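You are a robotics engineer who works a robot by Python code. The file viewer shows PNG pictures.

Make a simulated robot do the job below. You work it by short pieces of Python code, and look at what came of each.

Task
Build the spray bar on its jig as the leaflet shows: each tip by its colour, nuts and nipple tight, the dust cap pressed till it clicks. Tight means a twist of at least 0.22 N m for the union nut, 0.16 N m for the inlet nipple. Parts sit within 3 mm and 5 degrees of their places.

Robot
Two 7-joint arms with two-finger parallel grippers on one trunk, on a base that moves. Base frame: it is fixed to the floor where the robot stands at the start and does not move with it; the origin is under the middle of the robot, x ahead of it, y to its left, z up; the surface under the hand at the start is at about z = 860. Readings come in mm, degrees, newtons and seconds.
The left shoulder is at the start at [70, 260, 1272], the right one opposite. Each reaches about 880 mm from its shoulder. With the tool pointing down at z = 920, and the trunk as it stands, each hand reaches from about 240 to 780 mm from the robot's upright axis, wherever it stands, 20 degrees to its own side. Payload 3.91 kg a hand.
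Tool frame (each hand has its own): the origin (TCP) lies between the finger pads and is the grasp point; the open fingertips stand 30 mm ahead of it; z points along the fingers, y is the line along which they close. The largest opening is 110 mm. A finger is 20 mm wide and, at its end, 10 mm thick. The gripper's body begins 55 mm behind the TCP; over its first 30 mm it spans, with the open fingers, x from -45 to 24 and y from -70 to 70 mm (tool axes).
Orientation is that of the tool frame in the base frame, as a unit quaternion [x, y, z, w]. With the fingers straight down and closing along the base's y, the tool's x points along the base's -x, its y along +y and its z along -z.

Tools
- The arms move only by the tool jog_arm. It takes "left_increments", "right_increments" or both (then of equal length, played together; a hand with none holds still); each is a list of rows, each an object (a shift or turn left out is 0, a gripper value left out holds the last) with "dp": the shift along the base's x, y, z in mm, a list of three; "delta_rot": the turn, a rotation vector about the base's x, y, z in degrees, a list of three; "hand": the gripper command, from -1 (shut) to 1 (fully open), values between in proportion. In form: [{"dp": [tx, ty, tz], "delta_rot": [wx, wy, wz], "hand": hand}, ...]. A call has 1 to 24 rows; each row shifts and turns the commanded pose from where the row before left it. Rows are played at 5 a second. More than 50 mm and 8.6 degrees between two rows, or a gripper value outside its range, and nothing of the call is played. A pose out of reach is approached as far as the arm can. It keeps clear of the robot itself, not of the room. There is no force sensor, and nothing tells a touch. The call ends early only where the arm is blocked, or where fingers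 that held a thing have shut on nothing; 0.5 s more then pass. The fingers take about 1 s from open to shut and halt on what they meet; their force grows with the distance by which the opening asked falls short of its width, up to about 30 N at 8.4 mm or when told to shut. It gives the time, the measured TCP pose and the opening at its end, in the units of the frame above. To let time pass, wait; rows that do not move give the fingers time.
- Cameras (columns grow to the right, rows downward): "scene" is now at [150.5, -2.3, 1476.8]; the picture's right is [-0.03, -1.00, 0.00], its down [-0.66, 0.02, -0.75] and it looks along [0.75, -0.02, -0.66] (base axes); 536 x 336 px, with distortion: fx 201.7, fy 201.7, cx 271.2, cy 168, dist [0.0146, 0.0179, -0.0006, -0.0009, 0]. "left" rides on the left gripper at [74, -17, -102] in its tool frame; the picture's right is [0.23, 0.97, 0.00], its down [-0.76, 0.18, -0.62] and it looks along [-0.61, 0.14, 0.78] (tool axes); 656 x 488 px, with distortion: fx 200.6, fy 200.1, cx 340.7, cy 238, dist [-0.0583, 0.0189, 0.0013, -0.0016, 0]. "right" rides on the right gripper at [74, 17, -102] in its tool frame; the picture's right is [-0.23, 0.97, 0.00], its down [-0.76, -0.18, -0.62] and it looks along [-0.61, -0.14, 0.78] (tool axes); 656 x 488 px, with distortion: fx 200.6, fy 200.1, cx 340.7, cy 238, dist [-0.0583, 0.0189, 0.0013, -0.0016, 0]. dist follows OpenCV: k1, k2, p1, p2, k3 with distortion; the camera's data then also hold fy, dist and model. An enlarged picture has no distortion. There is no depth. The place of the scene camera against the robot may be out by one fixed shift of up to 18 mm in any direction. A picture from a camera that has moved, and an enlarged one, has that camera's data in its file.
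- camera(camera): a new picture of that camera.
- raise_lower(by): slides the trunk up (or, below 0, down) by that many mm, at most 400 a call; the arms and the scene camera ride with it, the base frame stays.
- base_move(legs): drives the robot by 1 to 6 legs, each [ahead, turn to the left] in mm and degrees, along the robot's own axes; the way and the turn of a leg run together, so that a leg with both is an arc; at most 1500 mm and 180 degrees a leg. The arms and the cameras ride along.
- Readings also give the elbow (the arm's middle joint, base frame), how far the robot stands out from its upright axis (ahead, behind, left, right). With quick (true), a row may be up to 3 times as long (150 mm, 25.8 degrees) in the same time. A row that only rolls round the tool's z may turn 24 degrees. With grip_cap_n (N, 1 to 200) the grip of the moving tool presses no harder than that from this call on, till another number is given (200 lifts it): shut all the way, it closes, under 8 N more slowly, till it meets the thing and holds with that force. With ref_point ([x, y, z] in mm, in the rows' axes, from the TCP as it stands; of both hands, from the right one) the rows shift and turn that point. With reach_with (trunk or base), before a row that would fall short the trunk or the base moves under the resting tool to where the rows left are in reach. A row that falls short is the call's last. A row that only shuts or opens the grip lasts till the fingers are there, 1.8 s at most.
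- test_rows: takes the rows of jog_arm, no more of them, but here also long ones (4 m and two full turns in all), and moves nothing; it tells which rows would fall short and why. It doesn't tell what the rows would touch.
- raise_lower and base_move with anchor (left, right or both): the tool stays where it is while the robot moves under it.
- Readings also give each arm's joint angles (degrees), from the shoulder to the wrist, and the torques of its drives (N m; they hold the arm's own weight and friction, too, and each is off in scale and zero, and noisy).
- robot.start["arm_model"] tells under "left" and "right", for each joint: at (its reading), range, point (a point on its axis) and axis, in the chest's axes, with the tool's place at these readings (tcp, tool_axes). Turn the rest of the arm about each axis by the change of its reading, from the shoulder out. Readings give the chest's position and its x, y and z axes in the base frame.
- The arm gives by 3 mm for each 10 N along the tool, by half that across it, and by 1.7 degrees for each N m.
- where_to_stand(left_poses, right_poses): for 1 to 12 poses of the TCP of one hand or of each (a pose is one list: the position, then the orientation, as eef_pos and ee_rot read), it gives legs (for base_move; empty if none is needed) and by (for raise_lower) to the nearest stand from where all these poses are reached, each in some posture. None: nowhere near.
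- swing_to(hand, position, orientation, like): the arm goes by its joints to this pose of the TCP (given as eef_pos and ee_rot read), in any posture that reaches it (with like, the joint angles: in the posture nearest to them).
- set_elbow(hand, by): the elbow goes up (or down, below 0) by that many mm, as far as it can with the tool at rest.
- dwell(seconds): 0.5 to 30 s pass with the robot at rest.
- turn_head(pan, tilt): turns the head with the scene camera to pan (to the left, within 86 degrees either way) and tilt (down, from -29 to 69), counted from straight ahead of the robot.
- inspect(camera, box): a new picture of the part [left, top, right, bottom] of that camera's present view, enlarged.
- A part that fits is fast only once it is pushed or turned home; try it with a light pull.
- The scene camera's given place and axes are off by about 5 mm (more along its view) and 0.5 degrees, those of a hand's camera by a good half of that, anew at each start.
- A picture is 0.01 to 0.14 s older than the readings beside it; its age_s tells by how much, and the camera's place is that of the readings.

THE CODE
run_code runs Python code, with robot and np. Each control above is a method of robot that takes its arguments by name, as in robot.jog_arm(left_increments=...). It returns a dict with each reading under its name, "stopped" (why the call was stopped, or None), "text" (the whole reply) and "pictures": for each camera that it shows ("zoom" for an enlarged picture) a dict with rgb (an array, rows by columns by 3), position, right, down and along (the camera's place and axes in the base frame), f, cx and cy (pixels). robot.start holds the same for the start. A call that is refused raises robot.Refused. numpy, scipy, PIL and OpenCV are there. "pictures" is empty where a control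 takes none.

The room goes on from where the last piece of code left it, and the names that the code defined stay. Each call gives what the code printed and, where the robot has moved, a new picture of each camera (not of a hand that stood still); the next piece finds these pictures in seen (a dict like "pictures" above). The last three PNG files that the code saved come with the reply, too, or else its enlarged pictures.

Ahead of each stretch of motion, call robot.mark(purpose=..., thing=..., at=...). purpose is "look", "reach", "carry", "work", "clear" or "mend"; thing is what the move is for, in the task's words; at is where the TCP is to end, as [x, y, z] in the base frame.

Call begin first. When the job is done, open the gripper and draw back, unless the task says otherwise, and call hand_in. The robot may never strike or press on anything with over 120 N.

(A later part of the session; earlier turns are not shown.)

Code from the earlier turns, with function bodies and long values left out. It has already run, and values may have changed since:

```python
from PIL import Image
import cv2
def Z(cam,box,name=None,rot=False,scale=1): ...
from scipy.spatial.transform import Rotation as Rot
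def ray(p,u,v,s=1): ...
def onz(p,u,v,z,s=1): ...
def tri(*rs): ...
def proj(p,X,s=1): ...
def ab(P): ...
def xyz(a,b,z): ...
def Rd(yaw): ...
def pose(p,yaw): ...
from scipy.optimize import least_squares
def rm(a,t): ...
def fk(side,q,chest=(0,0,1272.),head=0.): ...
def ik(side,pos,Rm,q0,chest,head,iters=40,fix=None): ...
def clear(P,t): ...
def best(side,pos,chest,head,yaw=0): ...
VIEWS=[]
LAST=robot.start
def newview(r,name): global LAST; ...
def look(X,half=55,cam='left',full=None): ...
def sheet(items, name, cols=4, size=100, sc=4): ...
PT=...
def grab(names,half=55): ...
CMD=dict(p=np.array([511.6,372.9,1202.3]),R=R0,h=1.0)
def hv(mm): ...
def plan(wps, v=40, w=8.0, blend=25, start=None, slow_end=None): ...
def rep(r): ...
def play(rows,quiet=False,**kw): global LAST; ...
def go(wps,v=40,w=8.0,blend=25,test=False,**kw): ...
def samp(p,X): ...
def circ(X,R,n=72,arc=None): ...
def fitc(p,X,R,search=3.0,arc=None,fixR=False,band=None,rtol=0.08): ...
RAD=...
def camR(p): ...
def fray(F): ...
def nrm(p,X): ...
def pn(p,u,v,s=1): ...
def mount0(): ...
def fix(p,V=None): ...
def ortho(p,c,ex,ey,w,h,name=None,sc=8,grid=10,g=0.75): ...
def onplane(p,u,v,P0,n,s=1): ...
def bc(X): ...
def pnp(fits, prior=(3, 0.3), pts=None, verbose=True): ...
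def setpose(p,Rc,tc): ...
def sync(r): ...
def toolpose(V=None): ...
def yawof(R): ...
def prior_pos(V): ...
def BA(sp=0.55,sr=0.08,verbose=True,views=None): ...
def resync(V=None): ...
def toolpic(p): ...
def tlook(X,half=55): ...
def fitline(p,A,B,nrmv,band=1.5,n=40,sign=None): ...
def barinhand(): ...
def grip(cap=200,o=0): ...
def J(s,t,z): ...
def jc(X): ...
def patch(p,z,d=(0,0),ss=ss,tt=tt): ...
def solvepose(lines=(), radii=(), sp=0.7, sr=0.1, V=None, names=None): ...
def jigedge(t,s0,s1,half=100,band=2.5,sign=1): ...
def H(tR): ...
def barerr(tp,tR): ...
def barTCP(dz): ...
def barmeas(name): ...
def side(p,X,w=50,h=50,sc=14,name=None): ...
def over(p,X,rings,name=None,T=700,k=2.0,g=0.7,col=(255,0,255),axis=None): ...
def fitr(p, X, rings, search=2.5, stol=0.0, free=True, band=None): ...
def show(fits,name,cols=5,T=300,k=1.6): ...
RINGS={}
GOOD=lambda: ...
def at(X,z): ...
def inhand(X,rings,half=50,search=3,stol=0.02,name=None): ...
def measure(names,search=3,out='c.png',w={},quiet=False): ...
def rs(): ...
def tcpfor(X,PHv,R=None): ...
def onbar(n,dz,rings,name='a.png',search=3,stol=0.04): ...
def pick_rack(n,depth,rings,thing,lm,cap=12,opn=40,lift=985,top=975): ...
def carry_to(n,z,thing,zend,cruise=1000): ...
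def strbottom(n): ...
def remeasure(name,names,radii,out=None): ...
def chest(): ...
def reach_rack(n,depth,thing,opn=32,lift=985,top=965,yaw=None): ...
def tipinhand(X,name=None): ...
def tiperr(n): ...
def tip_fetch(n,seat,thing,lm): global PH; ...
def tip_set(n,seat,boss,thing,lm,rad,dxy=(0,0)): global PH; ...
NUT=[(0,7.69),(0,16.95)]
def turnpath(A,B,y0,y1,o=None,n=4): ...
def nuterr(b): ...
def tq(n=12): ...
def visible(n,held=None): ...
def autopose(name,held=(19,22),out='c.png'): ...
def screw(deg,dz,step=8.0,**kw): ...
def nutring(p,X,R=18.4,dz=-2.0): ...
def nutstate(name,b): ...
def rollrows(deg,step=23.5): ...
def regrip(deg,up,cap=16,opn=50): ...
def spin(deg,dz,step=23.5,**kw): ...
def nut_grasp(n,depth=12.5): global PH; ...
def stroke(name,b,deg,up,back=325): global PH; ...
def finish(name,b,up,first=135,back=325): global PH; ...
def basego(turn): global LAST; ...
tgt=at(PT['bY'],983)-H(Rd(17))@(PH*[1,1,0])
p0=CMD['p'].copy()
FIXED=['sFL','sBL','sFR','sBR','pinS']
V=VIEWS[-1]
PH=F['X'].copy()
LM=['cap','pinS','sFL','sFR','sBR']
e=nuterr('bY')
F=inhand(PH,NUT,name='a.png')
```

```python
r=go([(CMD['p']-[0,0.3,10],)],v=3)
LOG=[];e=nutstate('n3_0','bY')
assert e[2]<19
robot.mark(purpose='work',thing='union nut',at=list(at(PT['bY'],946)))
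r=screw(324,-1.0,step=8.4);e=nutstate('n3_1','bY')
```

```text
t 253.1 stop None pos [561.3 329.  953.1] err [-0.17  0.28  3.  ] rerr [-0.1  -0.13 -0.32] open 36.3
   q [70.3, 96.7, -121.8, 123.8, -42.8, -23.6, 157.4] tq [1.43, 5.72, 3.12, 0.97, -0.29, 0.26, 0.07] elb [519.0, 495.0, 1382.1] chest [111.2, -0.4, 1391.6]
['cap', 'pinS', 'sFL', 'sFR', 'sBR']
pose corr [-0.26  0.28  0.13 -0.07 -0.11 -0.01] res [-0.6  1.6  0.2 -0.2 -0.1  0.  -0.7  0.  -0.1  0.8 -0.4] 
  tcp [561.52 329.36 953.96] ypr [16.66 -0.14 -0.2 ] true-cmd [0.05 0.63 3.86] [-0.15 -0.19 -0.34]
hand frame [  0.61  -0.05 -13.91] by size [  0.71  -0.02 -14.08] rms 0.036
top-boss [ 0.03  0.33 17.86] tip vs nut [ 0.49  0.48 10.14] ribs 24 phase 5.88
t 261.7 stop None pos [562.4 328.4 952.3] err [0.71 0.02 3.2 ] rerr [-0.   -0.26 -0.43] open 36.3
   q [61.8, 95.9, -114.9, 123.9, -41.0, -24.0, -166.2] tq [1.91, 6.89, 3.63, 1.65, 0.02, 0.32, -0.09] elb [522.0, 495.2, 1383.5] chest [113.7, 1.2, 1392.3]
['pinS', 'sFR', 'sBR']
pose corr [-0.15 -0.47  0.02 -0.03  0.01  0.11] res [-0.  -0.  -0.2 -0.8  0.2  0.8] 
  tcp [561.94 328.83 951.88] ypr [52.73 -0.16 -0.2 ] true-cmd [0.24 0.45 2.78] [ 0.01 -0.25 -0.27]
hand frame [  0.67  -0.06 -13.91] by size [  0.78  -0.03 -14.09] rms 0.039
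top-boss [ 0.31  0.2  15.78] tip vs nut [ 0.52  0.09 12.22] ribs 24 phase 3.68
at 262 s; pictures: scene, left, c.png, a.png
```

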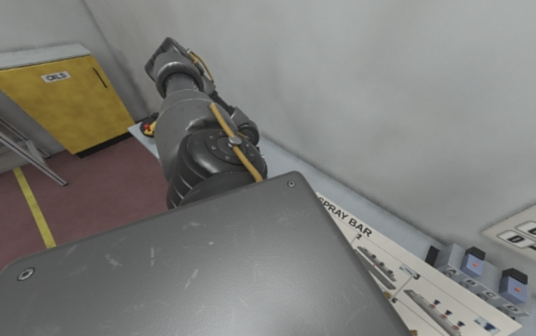

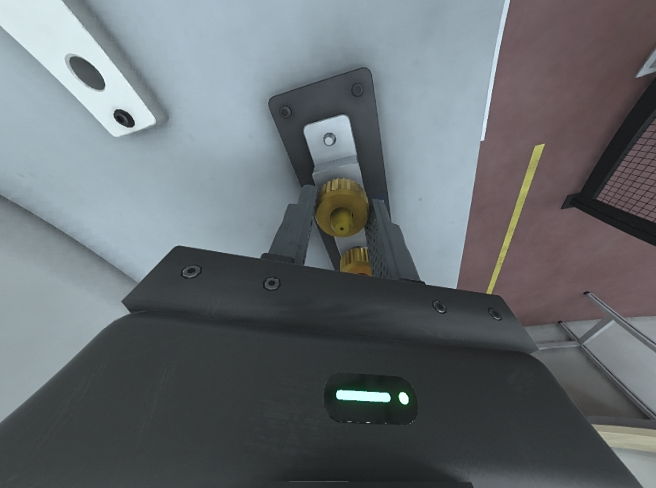

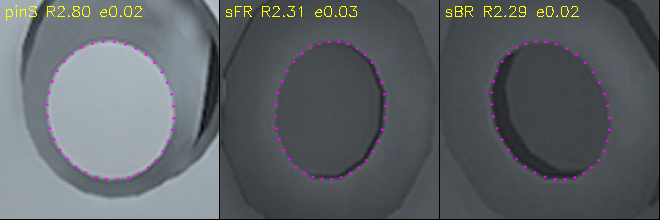

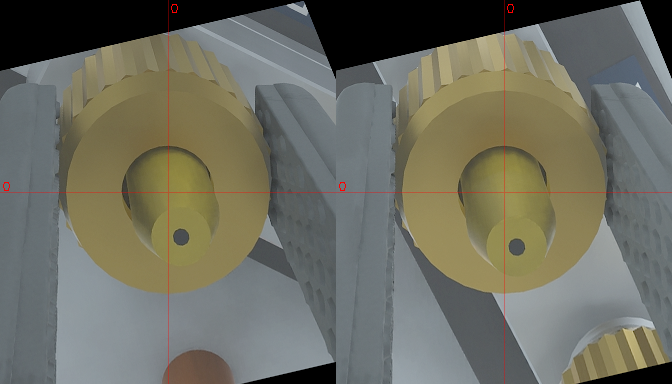

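```python
e0,e1=stroke('n3_2','bY',326,0.5,back=326)
assert e0[2]<17 and e1[2]<15.6
e0,e1=stroke('n3_3','bY',326,0.0,back=326)
assert e1[2]<13.7
r=regrip(326,0,cap=17)
F=inhand(PH*[0,0,1],NUT);PH=F['Xs'].copy()
r=spin(138,-0.5,step=18);e=nutstate('n3_4','bY')
```

```text
t 267.0 stop None pos [562.8 328.4 952.9] err [ 0.68 -0.49  3.3 ] rerr [ 0.11  0.02 -0.24] open 36.6
   q [65.0, 96.5, -116.8, 124.1, -42.5, -23.6, 160.0] tq [2.62, 7.45, 4.47, 0.54, 0.15, -0.11, 0.09] elb [519.5, 495.1, 1384.1] chest [112.0, 0.2, 1389.6]
hand frame [ -0.38  -0.16 -13.91] by size [  0.2   -0.02 -14.86] rms 0.041
['cap', 'pinS', 'sFL', 'sFR', 'sBR']
pose corr [-1.    0.56 -0.2  -0.08 -0.09 -0.08] res [-1.2  2.4  0.1 -0.1 -0.2  0.  -0.9  0.3 -0.   0.9 -0.6] 
  tcp [562.09 329.45 952.99] ypr [18.78 -0.1  -0.11] true-cmd [-0.03  0.56  3.39] [-0.07 -0.13 -0.22]
hand frame [  0.2   -0.02 -14.86] by size [  0.21  -0.01 -14.88] rms 0.041
top-boss [ 0.17  0.36 15.95] tip vs nut [ 0.44  0.45 12.05] ribs 23 phase 5.15
t 270.6 stop None pos [562.3 329.6 950. ] err [0.18 0.71 2.2 ] rerr [ 0.   -0.   -0.38] open 36.5
   q [62.8, 95.8, -115.8, 123.4, -41.0, -23.6, -166.4] tq [2.21, 8.0, 4.17, 0.22, 0.05, -0.29, -0.09] elb [521.2, 492.3, 1386.7] chest [111.8, -0.4, 1392.4]
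['pinS', 'sFR', 'sBR']
pose corr [ 0.12 -0.39  0.41 -0.02 -0.01  0.02] res [-0.3 -0.1  0.3 -0.3 -0.1  0.4] 
  tcp [562.31 329.28 950.71] ypr [52.71 -0.   -0.05] true-cmd [0.2  0.39 2.91] [-0.03 -0.05 -0.29]
hand frame [  0.2   -0.02 -14.86] by size [  0.16  -0.03 -14.79] rms 0.038
top-boss [ 0.32  0.3  13.67] tip vs nut [ 0.26  0.06 14.33] ribs 23 phase -0.73
t 275.9 stop None pos [562.4 328.4 949.8] err [ 0.14 -0.64  2.  ] rerr [ 0.06 -0.34 -0.11] open 37.1
   q [66.8, 96.2, -119.3, 123.8, -41.8, -24.2, 159.9] tq [2.43, 5.71, 3.51, 1.25, -0.03, 0.43, 0.02] elb [520.6, 495.1, 1379.7] chest [111.9, 0.3, 1389.4]
hand frame [  0.57   0.09 -14.86] by size [  0.25   0.01 -14.34] rms 0.043
['pinS', 'sFL', 'sFR', 'sBR']
pose corr [-0.01  0.13 -0.29  0.03  0.01  0.05] res [-0.3 -0.   0.1 -0.1  0.1  0.2  0.2 -0.2] 
  tcp [562.2  329.34 950.33] ypr [19.01 -0.28 -0.07] true-cmd [-0.06  0.3   2.53] [ 0.03 -0.29  0.01]
hand frame [  0.25   0.02 -14.34] by size [  0.25   0.02 -14.34] rms 0.042
top-boss [ 0.36  0.33 13.8 ] tip vs nut [ 0.29  0.42 14.2 ] ribs 21 phase 5.31
t 279.6 stop None pos [561.4 329.  948.6] err [-0.86 -0.04  2.61] rerr [ 0.2  -0.15 -0.28] open 36.9
   q [61.3, 95.5, -114.9, 123.4, -40.6, -24.1, -166.2] tq [2.93, 7.58, 4.48, 0.58, 0.05, -0.14, -0.14] elb [523.1, 492.6, 1383.3] chest [111.4, -0.1, 1389.5]
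['pinS', 'sFR', 'sBR']
pose corr [ 0.34  0.3  -0.05  0.02 -0.02  0.03] res [-0.1 -0.3  0.1 -0.1  0.   0.4] 
  tcp [562.26 329.11 948.52] ypr [52.82 -0.27 -0.01] true-cmd [0.01 0.06 2.53] [ 0.21 -0.17 -0.18]
hand frame [  0.29   0.01 -14.34] by size [  0.22  -0.01 -14.22] rms 0.042
top-boss [ 0.33  0.26 11.99] tip vs nut [ 0.45  0.1  16.01] ribs 18 phase -1.01
t 285.1 stop None pos [561.8 330.4 946.5] err [-0.6   1.15  0.51] rerr [-0.08 -0.25  0.  ] open 37.2
   q [69.0, 95.9, -122.0, 123.3, -41.1, -24.1, 159.5] tq [3.69, 6.37, 4.8, 0.42, -0.27, -0.44, 0.01] elb [521.2, 496.2, 1381.6] chest [112.1, -0.2, 1391.3]
hand frame [  1.18   0.04 -14.34] by size [  0.82  -0.05 -13.76] rms 0.038
t 287.7 stop None pos [562.9 329.5 947.8] err [0.5  0.25 2.31] rerr [-0.06  0.1   0.34] open 37.1
   q [62.0, 95.6, -115.2, 123.1, -41.0, -23.3, 22.2] tq [4.24, 6.77, 4.47, 1.28, 0.15, 0.25, -0.52] elb [525.2, 494.2, 1384.3] chest [112.6, 1.1, 1389.4]
['cap', 'sFR']
pose corr [ 0.42 -0.29  0.14 -0.   -0.05 -0.06] res [ 0.2  0.2  0.  -0.1 -0.1] 
  tcp [563.16 330.4  948.06] ypr [-118.71   -0.1    -0.09] true-cmd [0.76 1.15 2.56] [-0.04  0.12  0.29]
hand frame [  0.89  -0.13 -13.76] by size [  1.23  -0.05 -14.31] rms 0.045
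top-boss [ 0.44  0.55 12.11] tip vs nut [-0.52 -0.11 15.89] ribs 24 phase 1.52
at 288 s; pictures: scene, left, c.png, a.png
```

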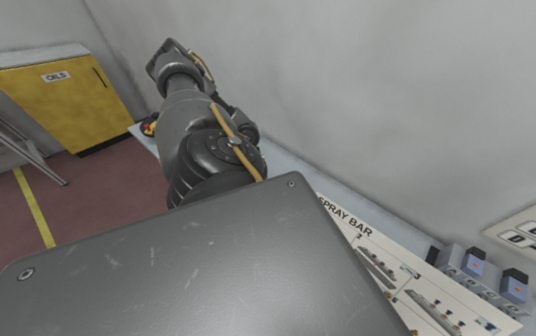

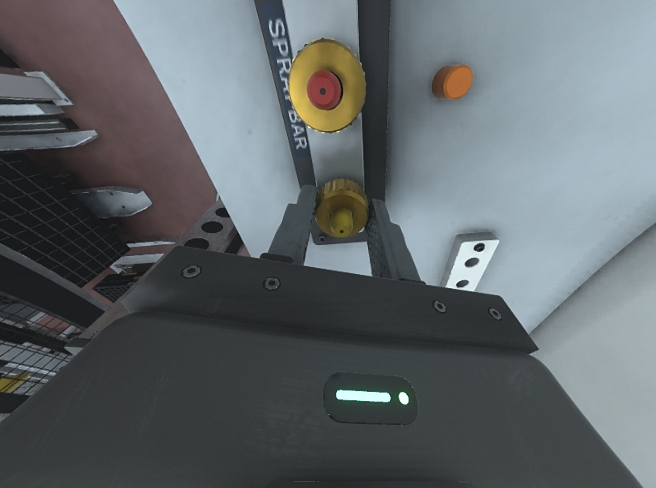

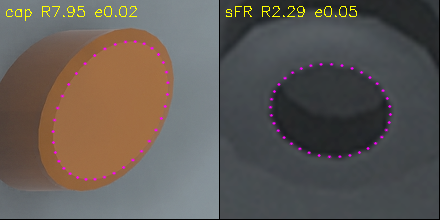

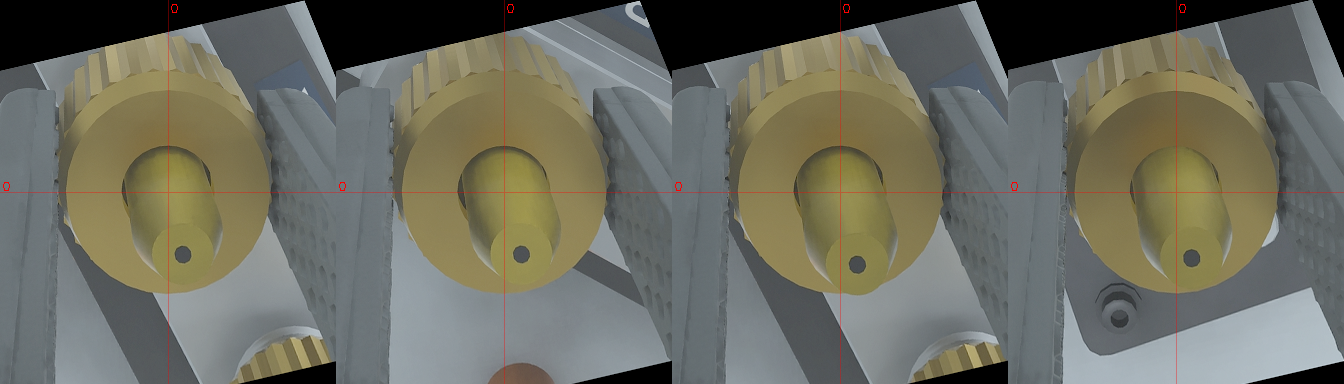

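```python
robot.mark(purpose='clear',thing='union nut',at=list(at(PT['bY'],1000)))
play([dict(hand=hv(50))],quiet=True)
PT['nY']=PT['bY']+[0.3,0.3,11.9];RINGS['nY']=RINGS['nG'];RAD['nY']=16.95
VN={W['name']:W for W in VIEWS}
def vray(V,n):
    f=V['F'][n];u,v=proj(f['p'],f['X'])[0];return ray(fix(V['z'][n],V),u,v)
X,err=tri(vray(VN['start'],'nip'),vray(VN['greeng'],'nip'));print(X,err,ab(X));PT['nip']=X
def hexpts(X,dz,yaw,R=15.59): 
    t=np.radians(yaw+np.arange(7)*60);return np.array(X)+np.stack([R*np.cos(t),R*np.sin(t),0*t+dz],1)
def overhex(p,X,yaw,dzs,rings,sc=1.3):
    t=cv2.resize(p['rgb'],None,fx=sc,fy=sc,interpolation=cv2.INTER_CUBIC);t=(255*(t/255.)**0.7).astype(np.uint8)
    for dz in dzs:
        Hh=hexpts(X,dz,yaw);Q=np.vstack([np.linspace(Hh[i],Hh[i+1],8) for i in range(6)])
        for c in proj(p,Q,sc): cv2.circle(t,tuple(int(round(x*16)) for x in c),16,(255,0,255),-1,cv2.LINE_AA,4)
    for dz,R in rings:
        for c in proj(p,circ(np.array(X)+[0,0,dz],R,30)[0],sc): cv2.circle(t,tuple(int(round(x*16)) for x in c),16,(0,0,255),-1,cv2.LINE_AA,4)
    return t
rg=[(0,3.55),(0,5.2),(-2,6.5),(-20,6.5)]
Image.fromarray(np.hstack([overhex(fix(VN['greeng']['z']['niphex'],VN['greeng']),X,-9.77,(-20,-32),rg),overhex(fix(VN['start']['z']['nip'],VN['start']),X,-9.77,(-20,-32),rg)])).save('a.png')
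W=VN['barseat'];W2=VN['nut1g']
rg=[(0,7.96),(-1.5,9.5),(-21.5,10.3)]
Image.fromarray(np.hstack([over(fix(W['z']['cap'],W),PT['cap'],rg,k=1.4),over(fix(W2['z']['cap'],W2),PT['cap'],rg,k=1.4)])).save('b.png')
```

```text
[ 640.49 -101.51  907.14] [0.07, 0.07] [648.46   5.59 907.14]
at 289 s; pictures: scene, left, a.png, b.png
```

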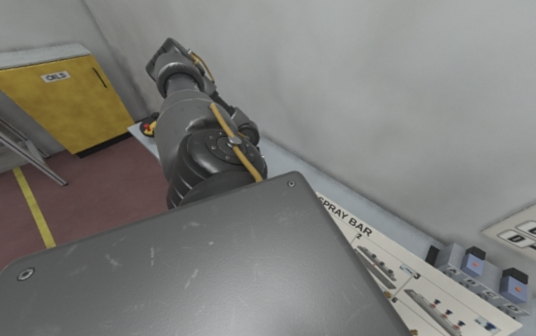

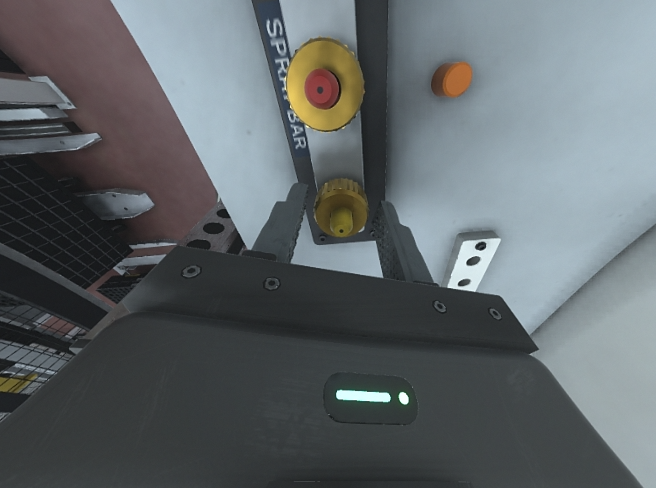

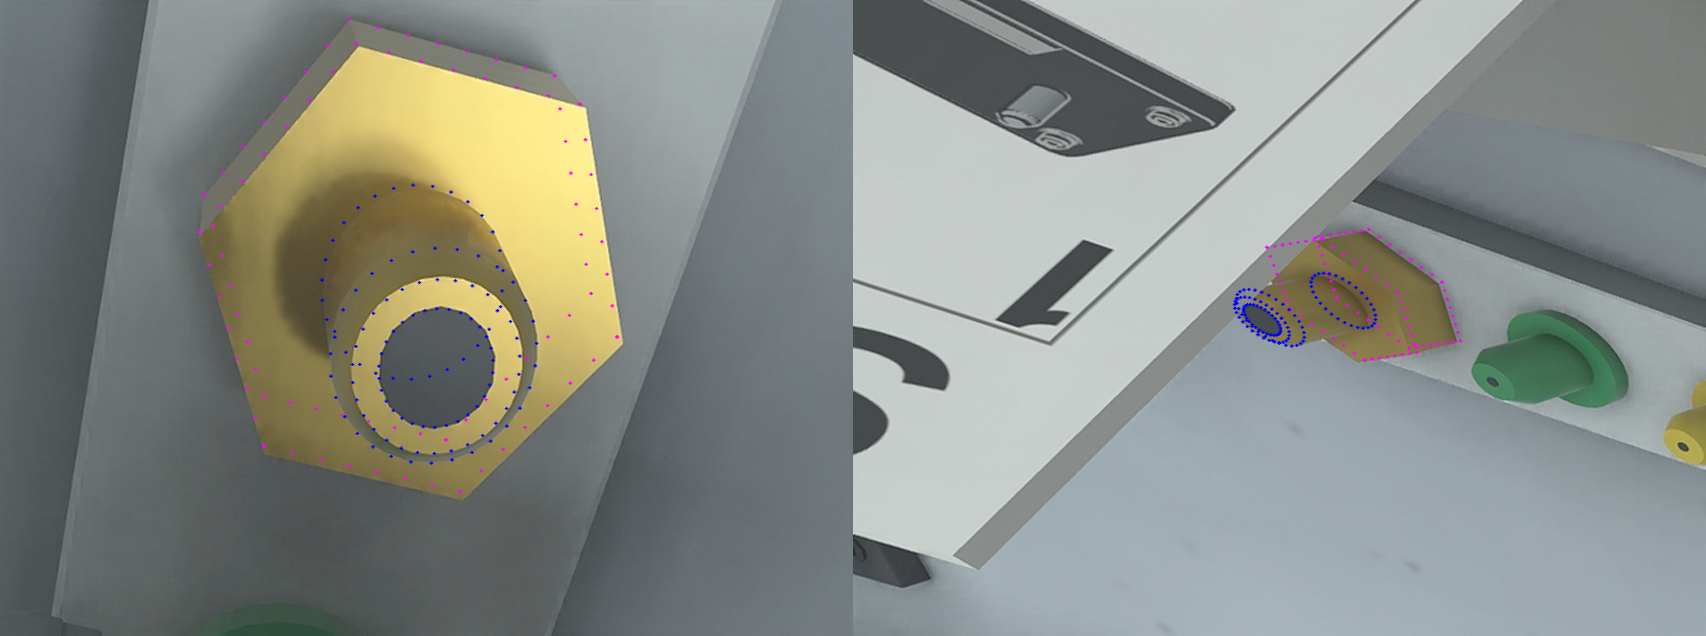

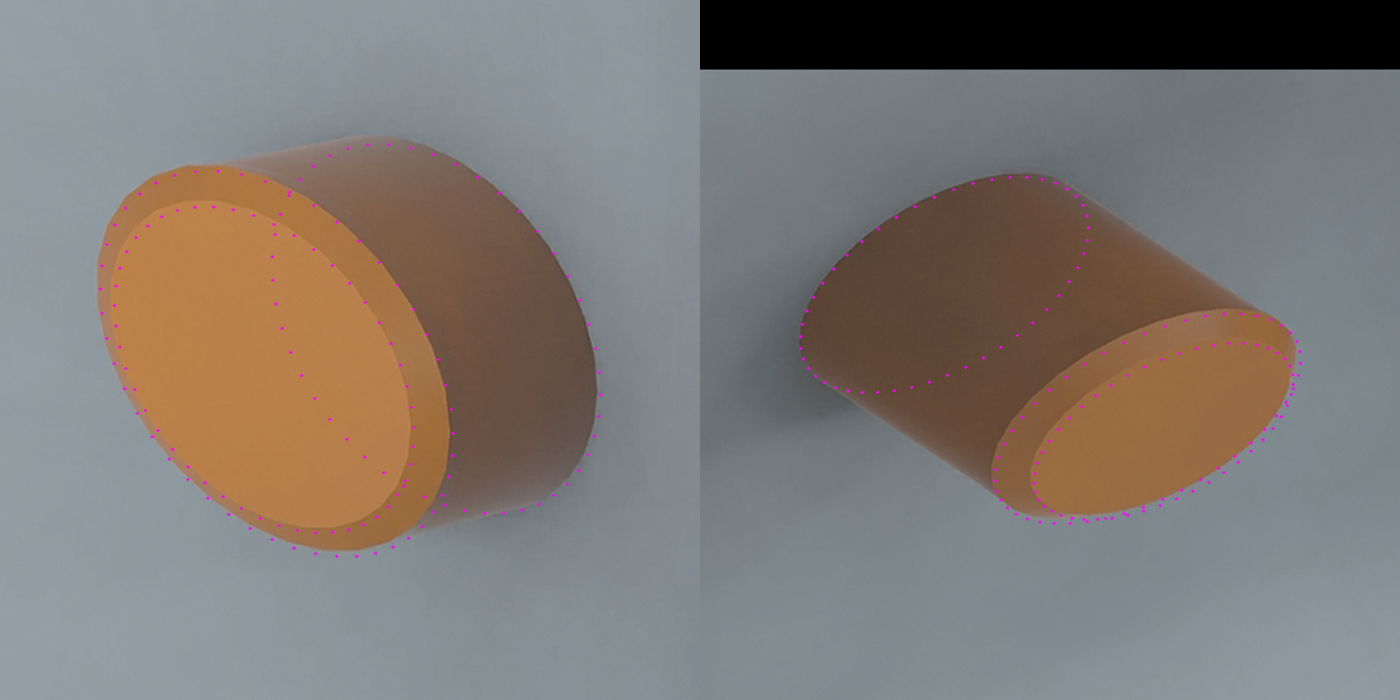

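```python
NIP=[(0,3.55),(0,5.25)];RINGS['nip']=NIP;RAD['nip']=3.55;PT['nip'][2]=907.5
CMD['p']=CMD['p']+[0,0,0.8]
g=at(PT['nip'],PT['nip'][2]+10);YN=-129.77
robot.mark(purpose='reach',thing='inlet nipple',at=list(at(g,909)))
p0=CMD['p'].copy()
r=go([(at(p0,1003),),(xyz(662,335,1000),YN,44),(at(g,975),),(g+[0,0,14],),(g,)],v=38,blend=20)
newview(r,'nipg');measure(['nip','white']);tp,tR=solvepose(radii=['nip','white']);X=H(tR).T@(PT['nip']-tp);print('in hand',X)
p=tlook(X-[0,0,18],50);Image.fromarray(overhex(p,X,0,(-20,-32),[(0,5.25)])).save('a.png')
```

```text
t 292.8 stop None pos [ 638.7 -101.6  920.4] err [-1.79 -0.09  2.9 ] rerr [ 0.01  0.26 -0.33] open 43.9
   q [75.2, 27.5, -109.0, 90.9, -64.3, -13.2, 57.4] tq [29.33, 2.31, 7.02, -0.14, 0.04, -0.19, 0.01] elb [673.7, 102.2, 1289.6] chest [112.6, -0.2, 1388.7]
not in view white
{'nip': array([-0.02, -0.67])}
pose corr [ 0.44  0.27 -0.69  0.02 -0.02  0.01] res [ 0.  -0.1  0.6] 
  tcp [ 639.6  -101.55  919.25] ypr [-129.97   -0.09   -0.24] true-cmd [-0.89 -0.04  1.75] [ 0.09  0.24 -0.2 ]
in hand [ -0.62   0.7  -11.75]
at 293 s; pictures: scene, left, c.png, a.png
```

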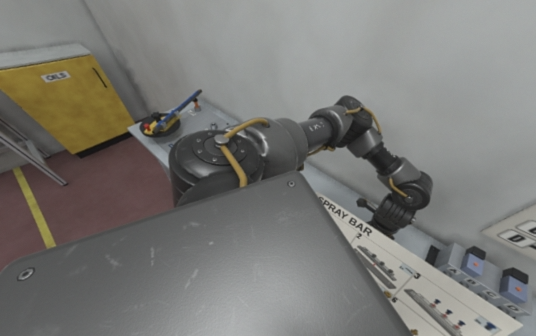

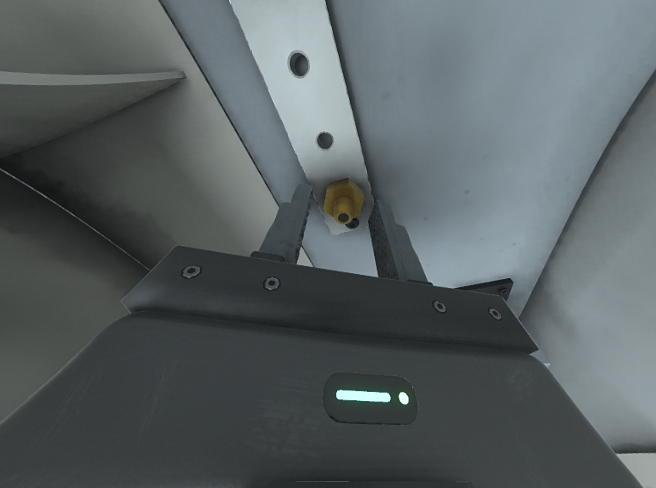

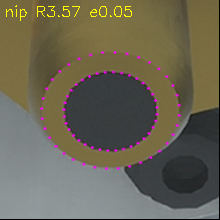

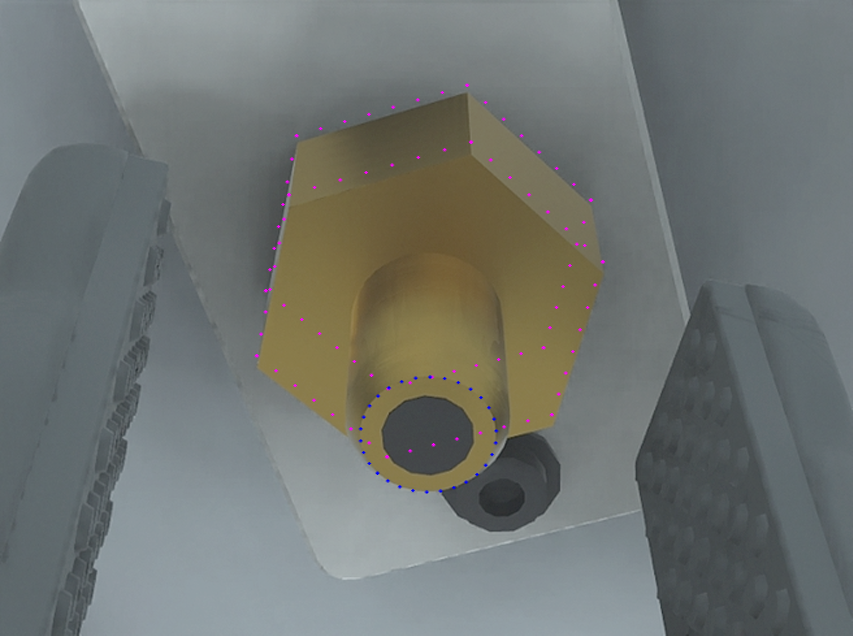

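```python
def fithex(p,X,yaw=0.,sides=(0,2,3,5),low=(2,3),band=1.2):
    # full 3D place of the nipple's top and its yaw, from the top rings and the hexagon's edges
    def model(x):
        O=[];D=[]
        for dz,ss in ((-18,sides),(-31,low)):
            Hh=hexpts(x[:3],dz,x[3])
            for i in ss:
                O.append(np.linspace(Hh[i],Hh[i+1],18)[2:-2]);a=np.radians(x[3]+60*i+30);D.append(np.tile([np.cos(a),np.sin(a),0],(14,1)))
        for R in (3.55,5.25): o,d=circ(x[:3],R,30);O.append(o);D.append(d)
        return np.vstack(O),np.vstack(D)
    x=np.r_[fitr(p,X,NIP,search=2.5,stol=0.01)['X'],yaw];px=((x[:3]-p['position'])@p['along'])/p['f']
    for bd in (band,0.6,0.35,0.3):
        O,D=model(x);o=np.linspace(-bd,bd,31);Q=O[:,None]+o[None,:,None]*D[:,None]
        g=np.linalg.norm(samp(p,Q+0.7*px*D[:,None])-samp(p,Q-0.7*px*D[:,None]),axis=-1);E=Q[np.arange(len(O)),g.argmax(1)]-p['position']
        def f(x):
            O,D=model(x);return ((p['position']+E*((O[:,2]-p['position'][2])/E[:,2])[:,None]-O)*D).sum(1)
        s=least_squares(f,x,loss='cauchy',f_scale=0.05);x=s.x
    print('nipple top',x[:3],'yaw',round(x[3],2),'med',round(np.median(np.abs(s.fun)),3));return x
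x=fithex(p,X,sides=range(6))
d=H(tR)@(x[:3]+[0,0,2.2])
r=go([(CMD['p']+d*[0.6,0.6,1],)],v=5)
newview(r,'nipg2');x=fithex(tlook([0,0,-18],50),np.array([0,0,-2.2]),sides=range(6))
assert abs(x[0])<2 and -4.5<x[2]<-0.3
grip(10);x=fithex(tlook([0,0,-18],50),x[:3]);PH=x[:3].copy()
YI=48;tgt=at(PT['inlet'],962)-H(Rd(YI))@(PH*[1,1,0])
robot.mark(purpose='carry',thing='inlet nipple',at=list(at(tgt,945)))
p0=CMD['p'].copy()
wp=[(p0+[0,0,35],),(at(p0,975),YN+8),(xyz(680,335,1010),-62),(J(100,70,1015),15),(at(tgt,1000),YI),(tgt,)]
r=go(wp,v=42,w=8.4,blend=18)
LM=['cap','nG','nR','pinB','sFL','sBL']
autopose('niph',held=(16,43));p=tlook(PH-[0,0,25],50);x=fithex(p,PH);PH=x[:3].copy();e=nuterr('inlet')
Image.fromarray(overhex(p,PH,x[3],(-18,-31),[(0,5.25),(-43,7.6)])).save('a.png')
```

```text
nipple top [ -0.07   0.87 -12.67] yaw 0.02 med 0.041
t 293.9 stop None pos [ 641.3 -101.4  910.3] err [0.41 0.41 3.27] rerr [ 0.01  0.26 -0.33] open 43.9
   q [74.2, 27.3, -109.3, 89.5, -63.2, -13.6, 56.2] tq [28.13, 1.52, 6.59, -0.18, 0.04, -0.15, -0.04] elb [677.6, 104.1, 1284.0] chest [113.0, 0.2, 1389.0]
nipple top [ 1.81  1.11 -2.5 ] yaw 0.11 med 0.04
t 296.0 stop None pos [ 641.7 -101.9  910.1] err [ 0.81 -0.09  3.07] rerr [ 0.01  0.26 -0.33] open 26.4
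   q [74.1, 27.3, -109.2, 89.3, -63.2, -13.5, 56.0] tq [28.5, 2.0, 6.49, -0.15, 0.0, -0.06, -0.06] elb [677.6, 104.1, 1284.0] chest [112.9, -0.0, 1389.0]
nipple top [ 1.48 -0.16 -2.06] yaw -0.36 med 0.06
t 302.3 stop None pos [596.4 530.8 962.4] err [0.3  0.99 0.4 ] rerr [-0.06 -0.15 -0.25] open 26.4
   q [88.6, 114.4, -126.9, 92.1, -51.7, -0.8, 150.0] tq [-5.87, 1.74, 6.56, -1.35, -0.05, -0.13, -0.07] elb [410.4, 539.9, 1374.2] chest [112.9, 0.2, 1389.5]
['nG']
pose corr [-0.03  0.25  0.68  0.01 -0.    0.  ] res [ 0.   0.  -0.2] 
  tcp [595.9  530.71 963.2 ] ypr [47.84 -0.17 -0.14] true-cmd [-0.2  0.9  1.2] [ 0.04 -0.22 -0.16]
nipple top [ 1.49 -0.18 -1.98] yaw -0.33 med 0.051
top - ref [-0.17  0.89 58.23]
at 302 s; pictures: scene, left, c.png, a.png
```

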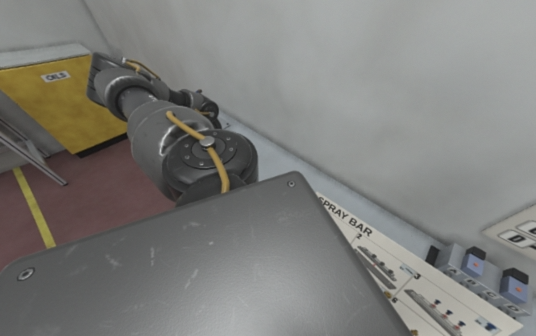

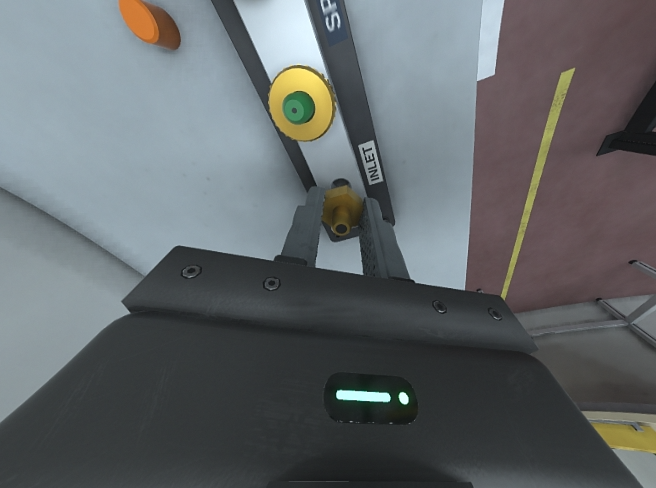

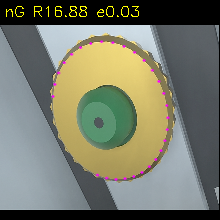

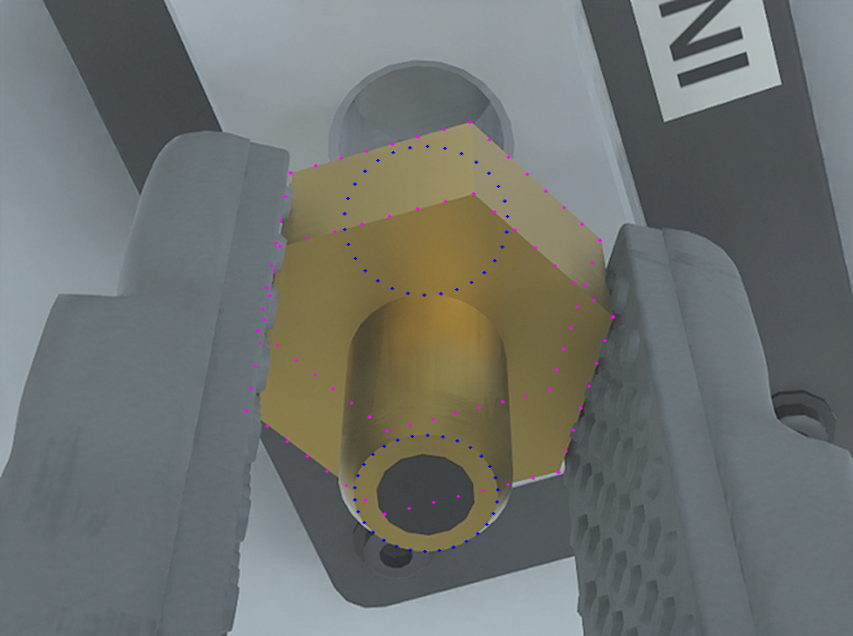

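```python
RINGS['inlet']=[(0,8.2,[(-80,80)]),(0.8,9.0,[(-80,80)])]
measure(['inlet','cap','nG']);solvepose(radii=['nG','cap']);e=nuterr('inlet')
def moveref(d,dyaw=0,v=5):
    R2=Rot.from_euler('z',dyaw,degrees=True)*CMD['R']
    return go([(CMD['p']+np.array(d)+(H(CMD['R'])-H(R2))@(PH*[1,1,0]),R2)],v=v)
r=moveref([-0.6*e[0],-0.6*e[1],46-e[2]],13)
remeasure('niph2',['cap','nG'],['cap','nG'],'c.png');e=nuterr('inlet')
```

```text
not in view cap
{'inlet': array([0.21, 0.21]), 'nG': array([-0.01, -0.01])}
pose corr [ 0.04  0.36  0.56 -0.06  0.03  0.06] res [-0.2  0.7 -0.7  0.2 -0.9] 
  tcp [595.84 530.73 962.98] ypr [47.9  -0.09 -0.16] true-cmd [-0.26  0.92  0.98] [-0.04 -0.18 -0.1 ]
top - ref [-0.23  0.91 58.01]
t 303.8 stop None pos [597.1 530.2 950.6] err [0.61 1.16 0.61] rerr [-0.16  0.04 -0.33] open 26.4
   q [92.3, 113.9, -130.9, 90.5, -51.1, -1.3, 162.1] tq [-4.98, 0.0, 6.25, -1.34, -0.05, -0.03, -0.01] elb [413.7, 538.8, 1361.9] chest [113.0, 0.4, 1389.5]
not in view cap
pose corr [-0.12 -0.06 -0.08 -0.    0.01  0.  ] res [ 0. -0.  0.] 
  tcp [596.41 529.9  950.65] ypr [60.83  0.06 -0.05] true-cmd [-0.08  0.86  0.66] [-0.08 -0.02 -0.17]
top - ref [ 0.09  0.3  45.67]
at 304 s; pictures: scene, left, c.png
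```

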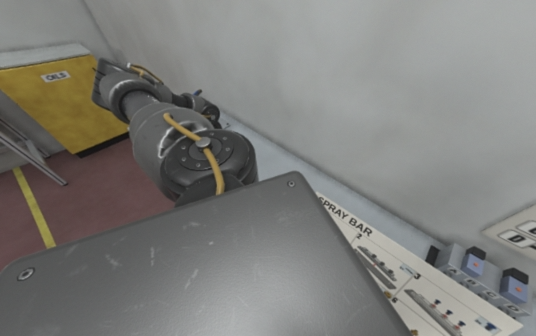

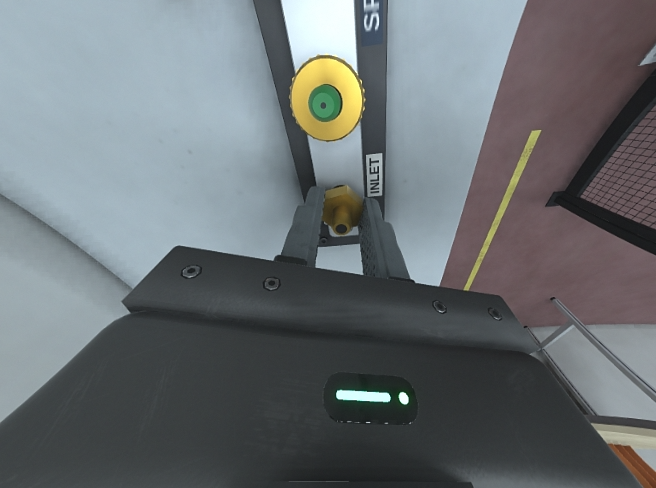

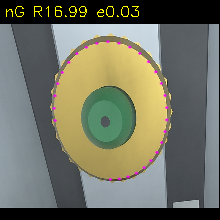

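```python
def nipstate(name):
    global PH
    tp,tR=autopose(name,held=(16,31));p=tlook(PH-[0,0,20],50);x=fithex(p,PH);PH=x[:3].copy();e=nuterr('inlet')
    Image.fromarray(overhex(p,PH,x[3],(-18,-31),[(0,5.25)],sc=1)).save('a.png');return e,tp[2]-CMD['p'][2],x[3]
r=go([(CMD['p']-[0,0,8.5],)],v=3);e,pre,_=nipstate('nip0')
if pre<2.2:
    r=go([(CMD['p']-[0,0,3.5],)],v=3);e,pre,_=nipstate('nip1')
```

```text
t 305.4 stop None pos [595.7 529.4 941.8] err [-0.79  0.36  0.31] rerr [ 0.06 -0.1  -0.33] open 26.4
   q [93.3, 113.3, -133.5, 89.8, -49.4, -1.2, 162.1] tq [-4.16, 0.33, 5.15, -0.46, -0.15, 0.26, 0.07] elb [418.4, 541.6, 1360.1] chest [112.8, 0.2, 1389.5]
['nG']
pose corr [ 0.48 -0.45  0.36 -0.02 -0.02 -0.  ] res [-0.1 -0.  -0.1] 
  tcp [596.15 529.4  942.48] ypr [60.71 -0.12 -0.14] true-cmd [-0.34  0.36  0.98] [ 0.04 -0.17 -0.29]
nipple top [ 1.52 -0.05 -2.46] yaw -0.19 med 0.024
top - ref [-0.26 -0.1  37.02]
t 306.2 stop None pos [595.7 529.2 941.7] err [-0.79  0.16  3.71] rerr [ 0.16 -0.04 -0.23] open 26.4
   q [93.5, 113.0, -133.9, 89.5, -49.3, -1.2, 162.2] tq [-4.5, -0.4, 4.31, -0.17, 0.09, 0.47, 0.09] elb [418.2, 538.0, 1361.1] chest [110.8, -0.2, 1389.9]
['nG']
pose corr [ 0.55  0.05  0.65  0.   -0.02 -0.  ] res [-0.1  0.  -0.2] 
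  tcp [596.1  529.29 942.26] ypr [60.8  -0.22 -0.01] true-cmd [-0.38  0.25  4.26] [ 0.19 -0.12 -0.2 ]
nipple top [ 1.44 -0.06 -2.04] yaw -0.13 med 0.039
top - ref [-0.34 -0.28 37.22]
at 306 s; pictures: scene, left, c.png, a.png
```

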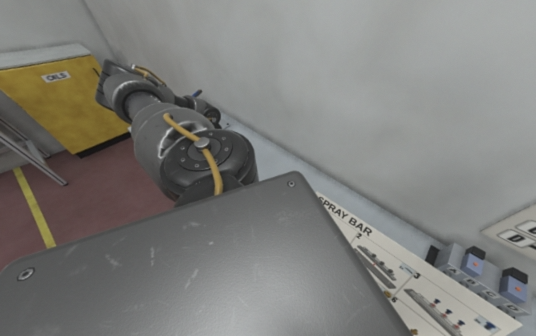

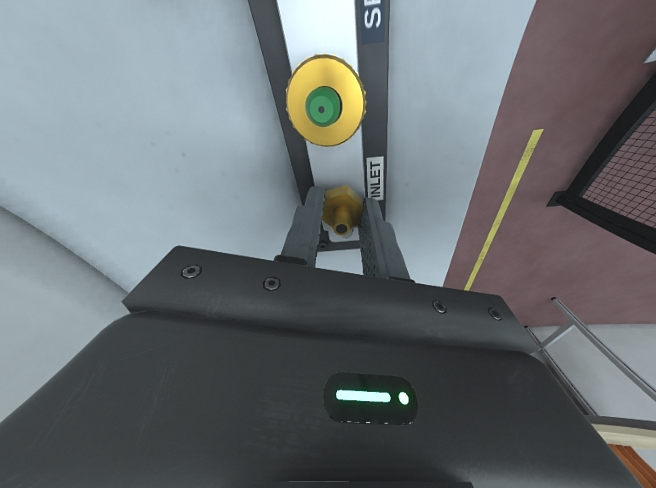

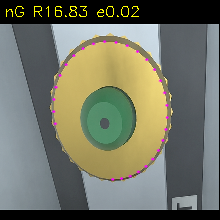

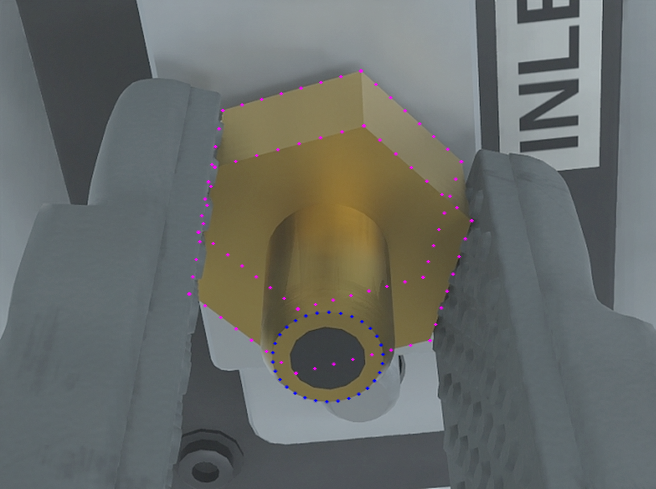

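```python
robot.mark(purpose='work',thing='inlet nipple',at=list(at(PT['inlet'],937)))
PH=np.array([1.48,-0.06,-2.2])
r=screw(326,0.0,step=8.4);e,pre,yw=nipstate('nip2')
```

```text
t 314.7 stop None pos [597.8 528.9 939.3] err [0.47 0.08 1.31] rerr [ 0.16  0.01 -0.06] open 26.4
   q [39.0, 101.7, -111.0, 92.3, -18.7, 6.8, -147.0] tq [-1.0, 13.91, 2.96, -2.45, 0.23, 0.01, -0.15] elb [499.3, 504.6, 1421.5] chest [113.6, -1.2, 1390.1]
['nG', 'sFL', 'sBL']
pose corr [ 0.08 -0.1   0.19  0.06  0.02  0.09] res [-0.1 -0.4 -0.1 -0.7 -0.1  0.9  0.5] 
  tcp [597.19 529.05 939.86] ypr [94.98 -0.26  0.08] true-cmd [-0.13  0.23  1.87] [ 0.26  0.11 -0.02]
nipple top [ 1.42 -0.09 -0.91] yaw 0.17 med 0.04
top - ref [-0.05 -0.33 35.96]
at 315 s; pictures: scene, left, c.png, a.png
```

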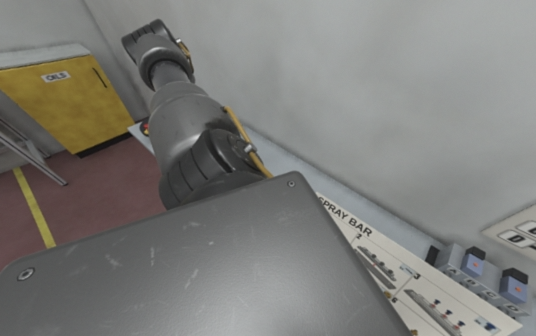

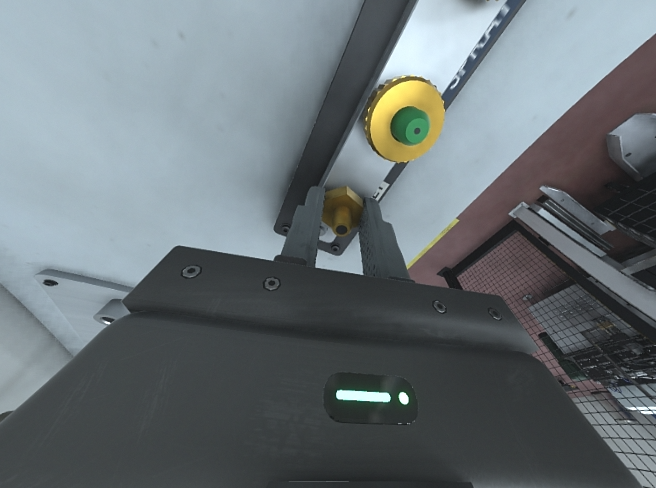

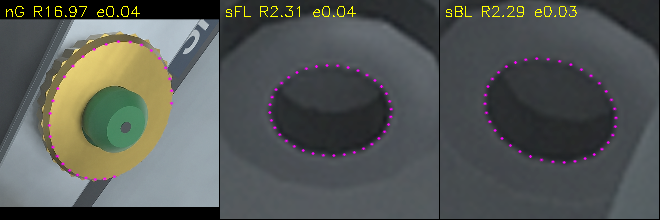

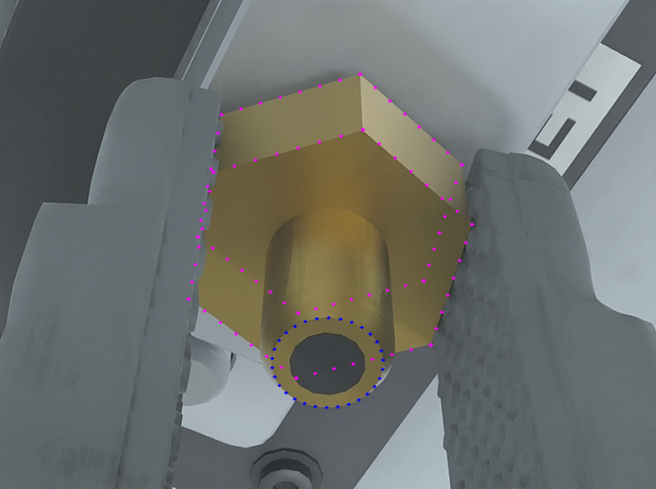

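```python
def nipregrip(up,back=300,cap=10):
    global PH
    c=H(CMD['R'])@(PH*[1,1,0])
    r=play([dict(hand=hv(44)),dict(dp=[float(c[0]),float(c[1]),up],delta_rot=[0,0,6])]+rollrows(back-6),quiet=True)
    PH=np.array([0,0,-3.]);e,pre,yw=nipstate('nipopen')
    assert abs(yw)<4 and np.hypot(*PH[:2])<2.5
    grip(cap);return nipstate('nipre')
e,pre,yw=nipregrip(2.8)
def turn(deg,dz,**kw): return spin(deg,dz,**kw) if np.hypot(*PH[:2])<0.8 else screw(deg,dz,step=8.4)
r=turn(300,-1.3);e,pre,yw=nipstate('nip3')
```

```text
['cap', 'nG', 'sBL']
pose corr [ 0.05 -0.88  0.13  0.02  0.04  0.17] res [ 0.2  0.3  0.4 -0.4 -0.3 -0.7  0.  -0.3] 
  tcp [597.11 530.18 941.47] ypr [35.13 -0.21  0.11] true-cmd [-0.18 -0.06  0.67] [ 0.21 -0.11  0.13]
nipple top [-0.08  0.63 -2.69] yaw 0.19 med 0.039
top - ref [-0.52 -0.14 35.78]
t 321.4 stop None pos [596.5 530.4 941. ] err [-0.79  0.16  0.21] rerr [-0.18 -0.18  0.02] open 26.9
   q [88.8, 111.7, -133.2, 90.3, -45.5, 0.2, 138.3] tq [-4.3, 1.02, 5.7, -0.75, -0.11, 0.29, 0.02] elb [423.4, 535.3, 1372.1] chest [113.3, 3.2, 1390.3]
['cap', 'nG', 'sFL', 'sBL']
pose corr [-0.22  0.09  0.7  -0.05  0.16  0.06] res [-0.1 -0.6  0.9 -0.5  1.1  0.4  0.5 -0.3  0.4  0. ] 
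  tcp [596.6  530.81 941.55] ypr [35.08  0.03 -0.24] true-cmd [-0.69  0.57  0.75] [-0.22 -0.11  0.08]
nipple top [-0.02 -0.1  -2.86] yaw -0.06 med 0.04
top - ref [-0.56 -0.09 35.69]
t 324.9 stop None pos [597.2 530.8 939.7] err [-0.09  0.56  0.21] rerr [ 0.34 -0.31 -0.38] open 26.9
   q [38.3, 102.0, -110.8, 92.7, -17.9, 6.4, -147.0] tq [-2.07, 13.85, 2.34, -1.48, -0.17, 0.32, -0.06] elb [502.0, 507.9, 1423.7] chest [111.8, 1.6, 1390.5]
['nG', 'sFL', 'sBL']
pose corr [ 0.38  1.02  0.08 -0.15  0.08  0.18] res [-0.7  0.3 -1.2  0.5 -0.3  0.4 -0.2] 
  tcp [596.69 530.54 940.11] ypr [94.92 -0.18 -0.21] true-cmd [-0.6   0.29  0.62] [ 0.2  -0.2  -0.08]
nipple top [-0.04 -0.16 -2.86] yaw 0.01 med 0.043
top - ref [-0.33 -0.28 34.26]
at 325 s; pictures: scene, c.png, a.png
```

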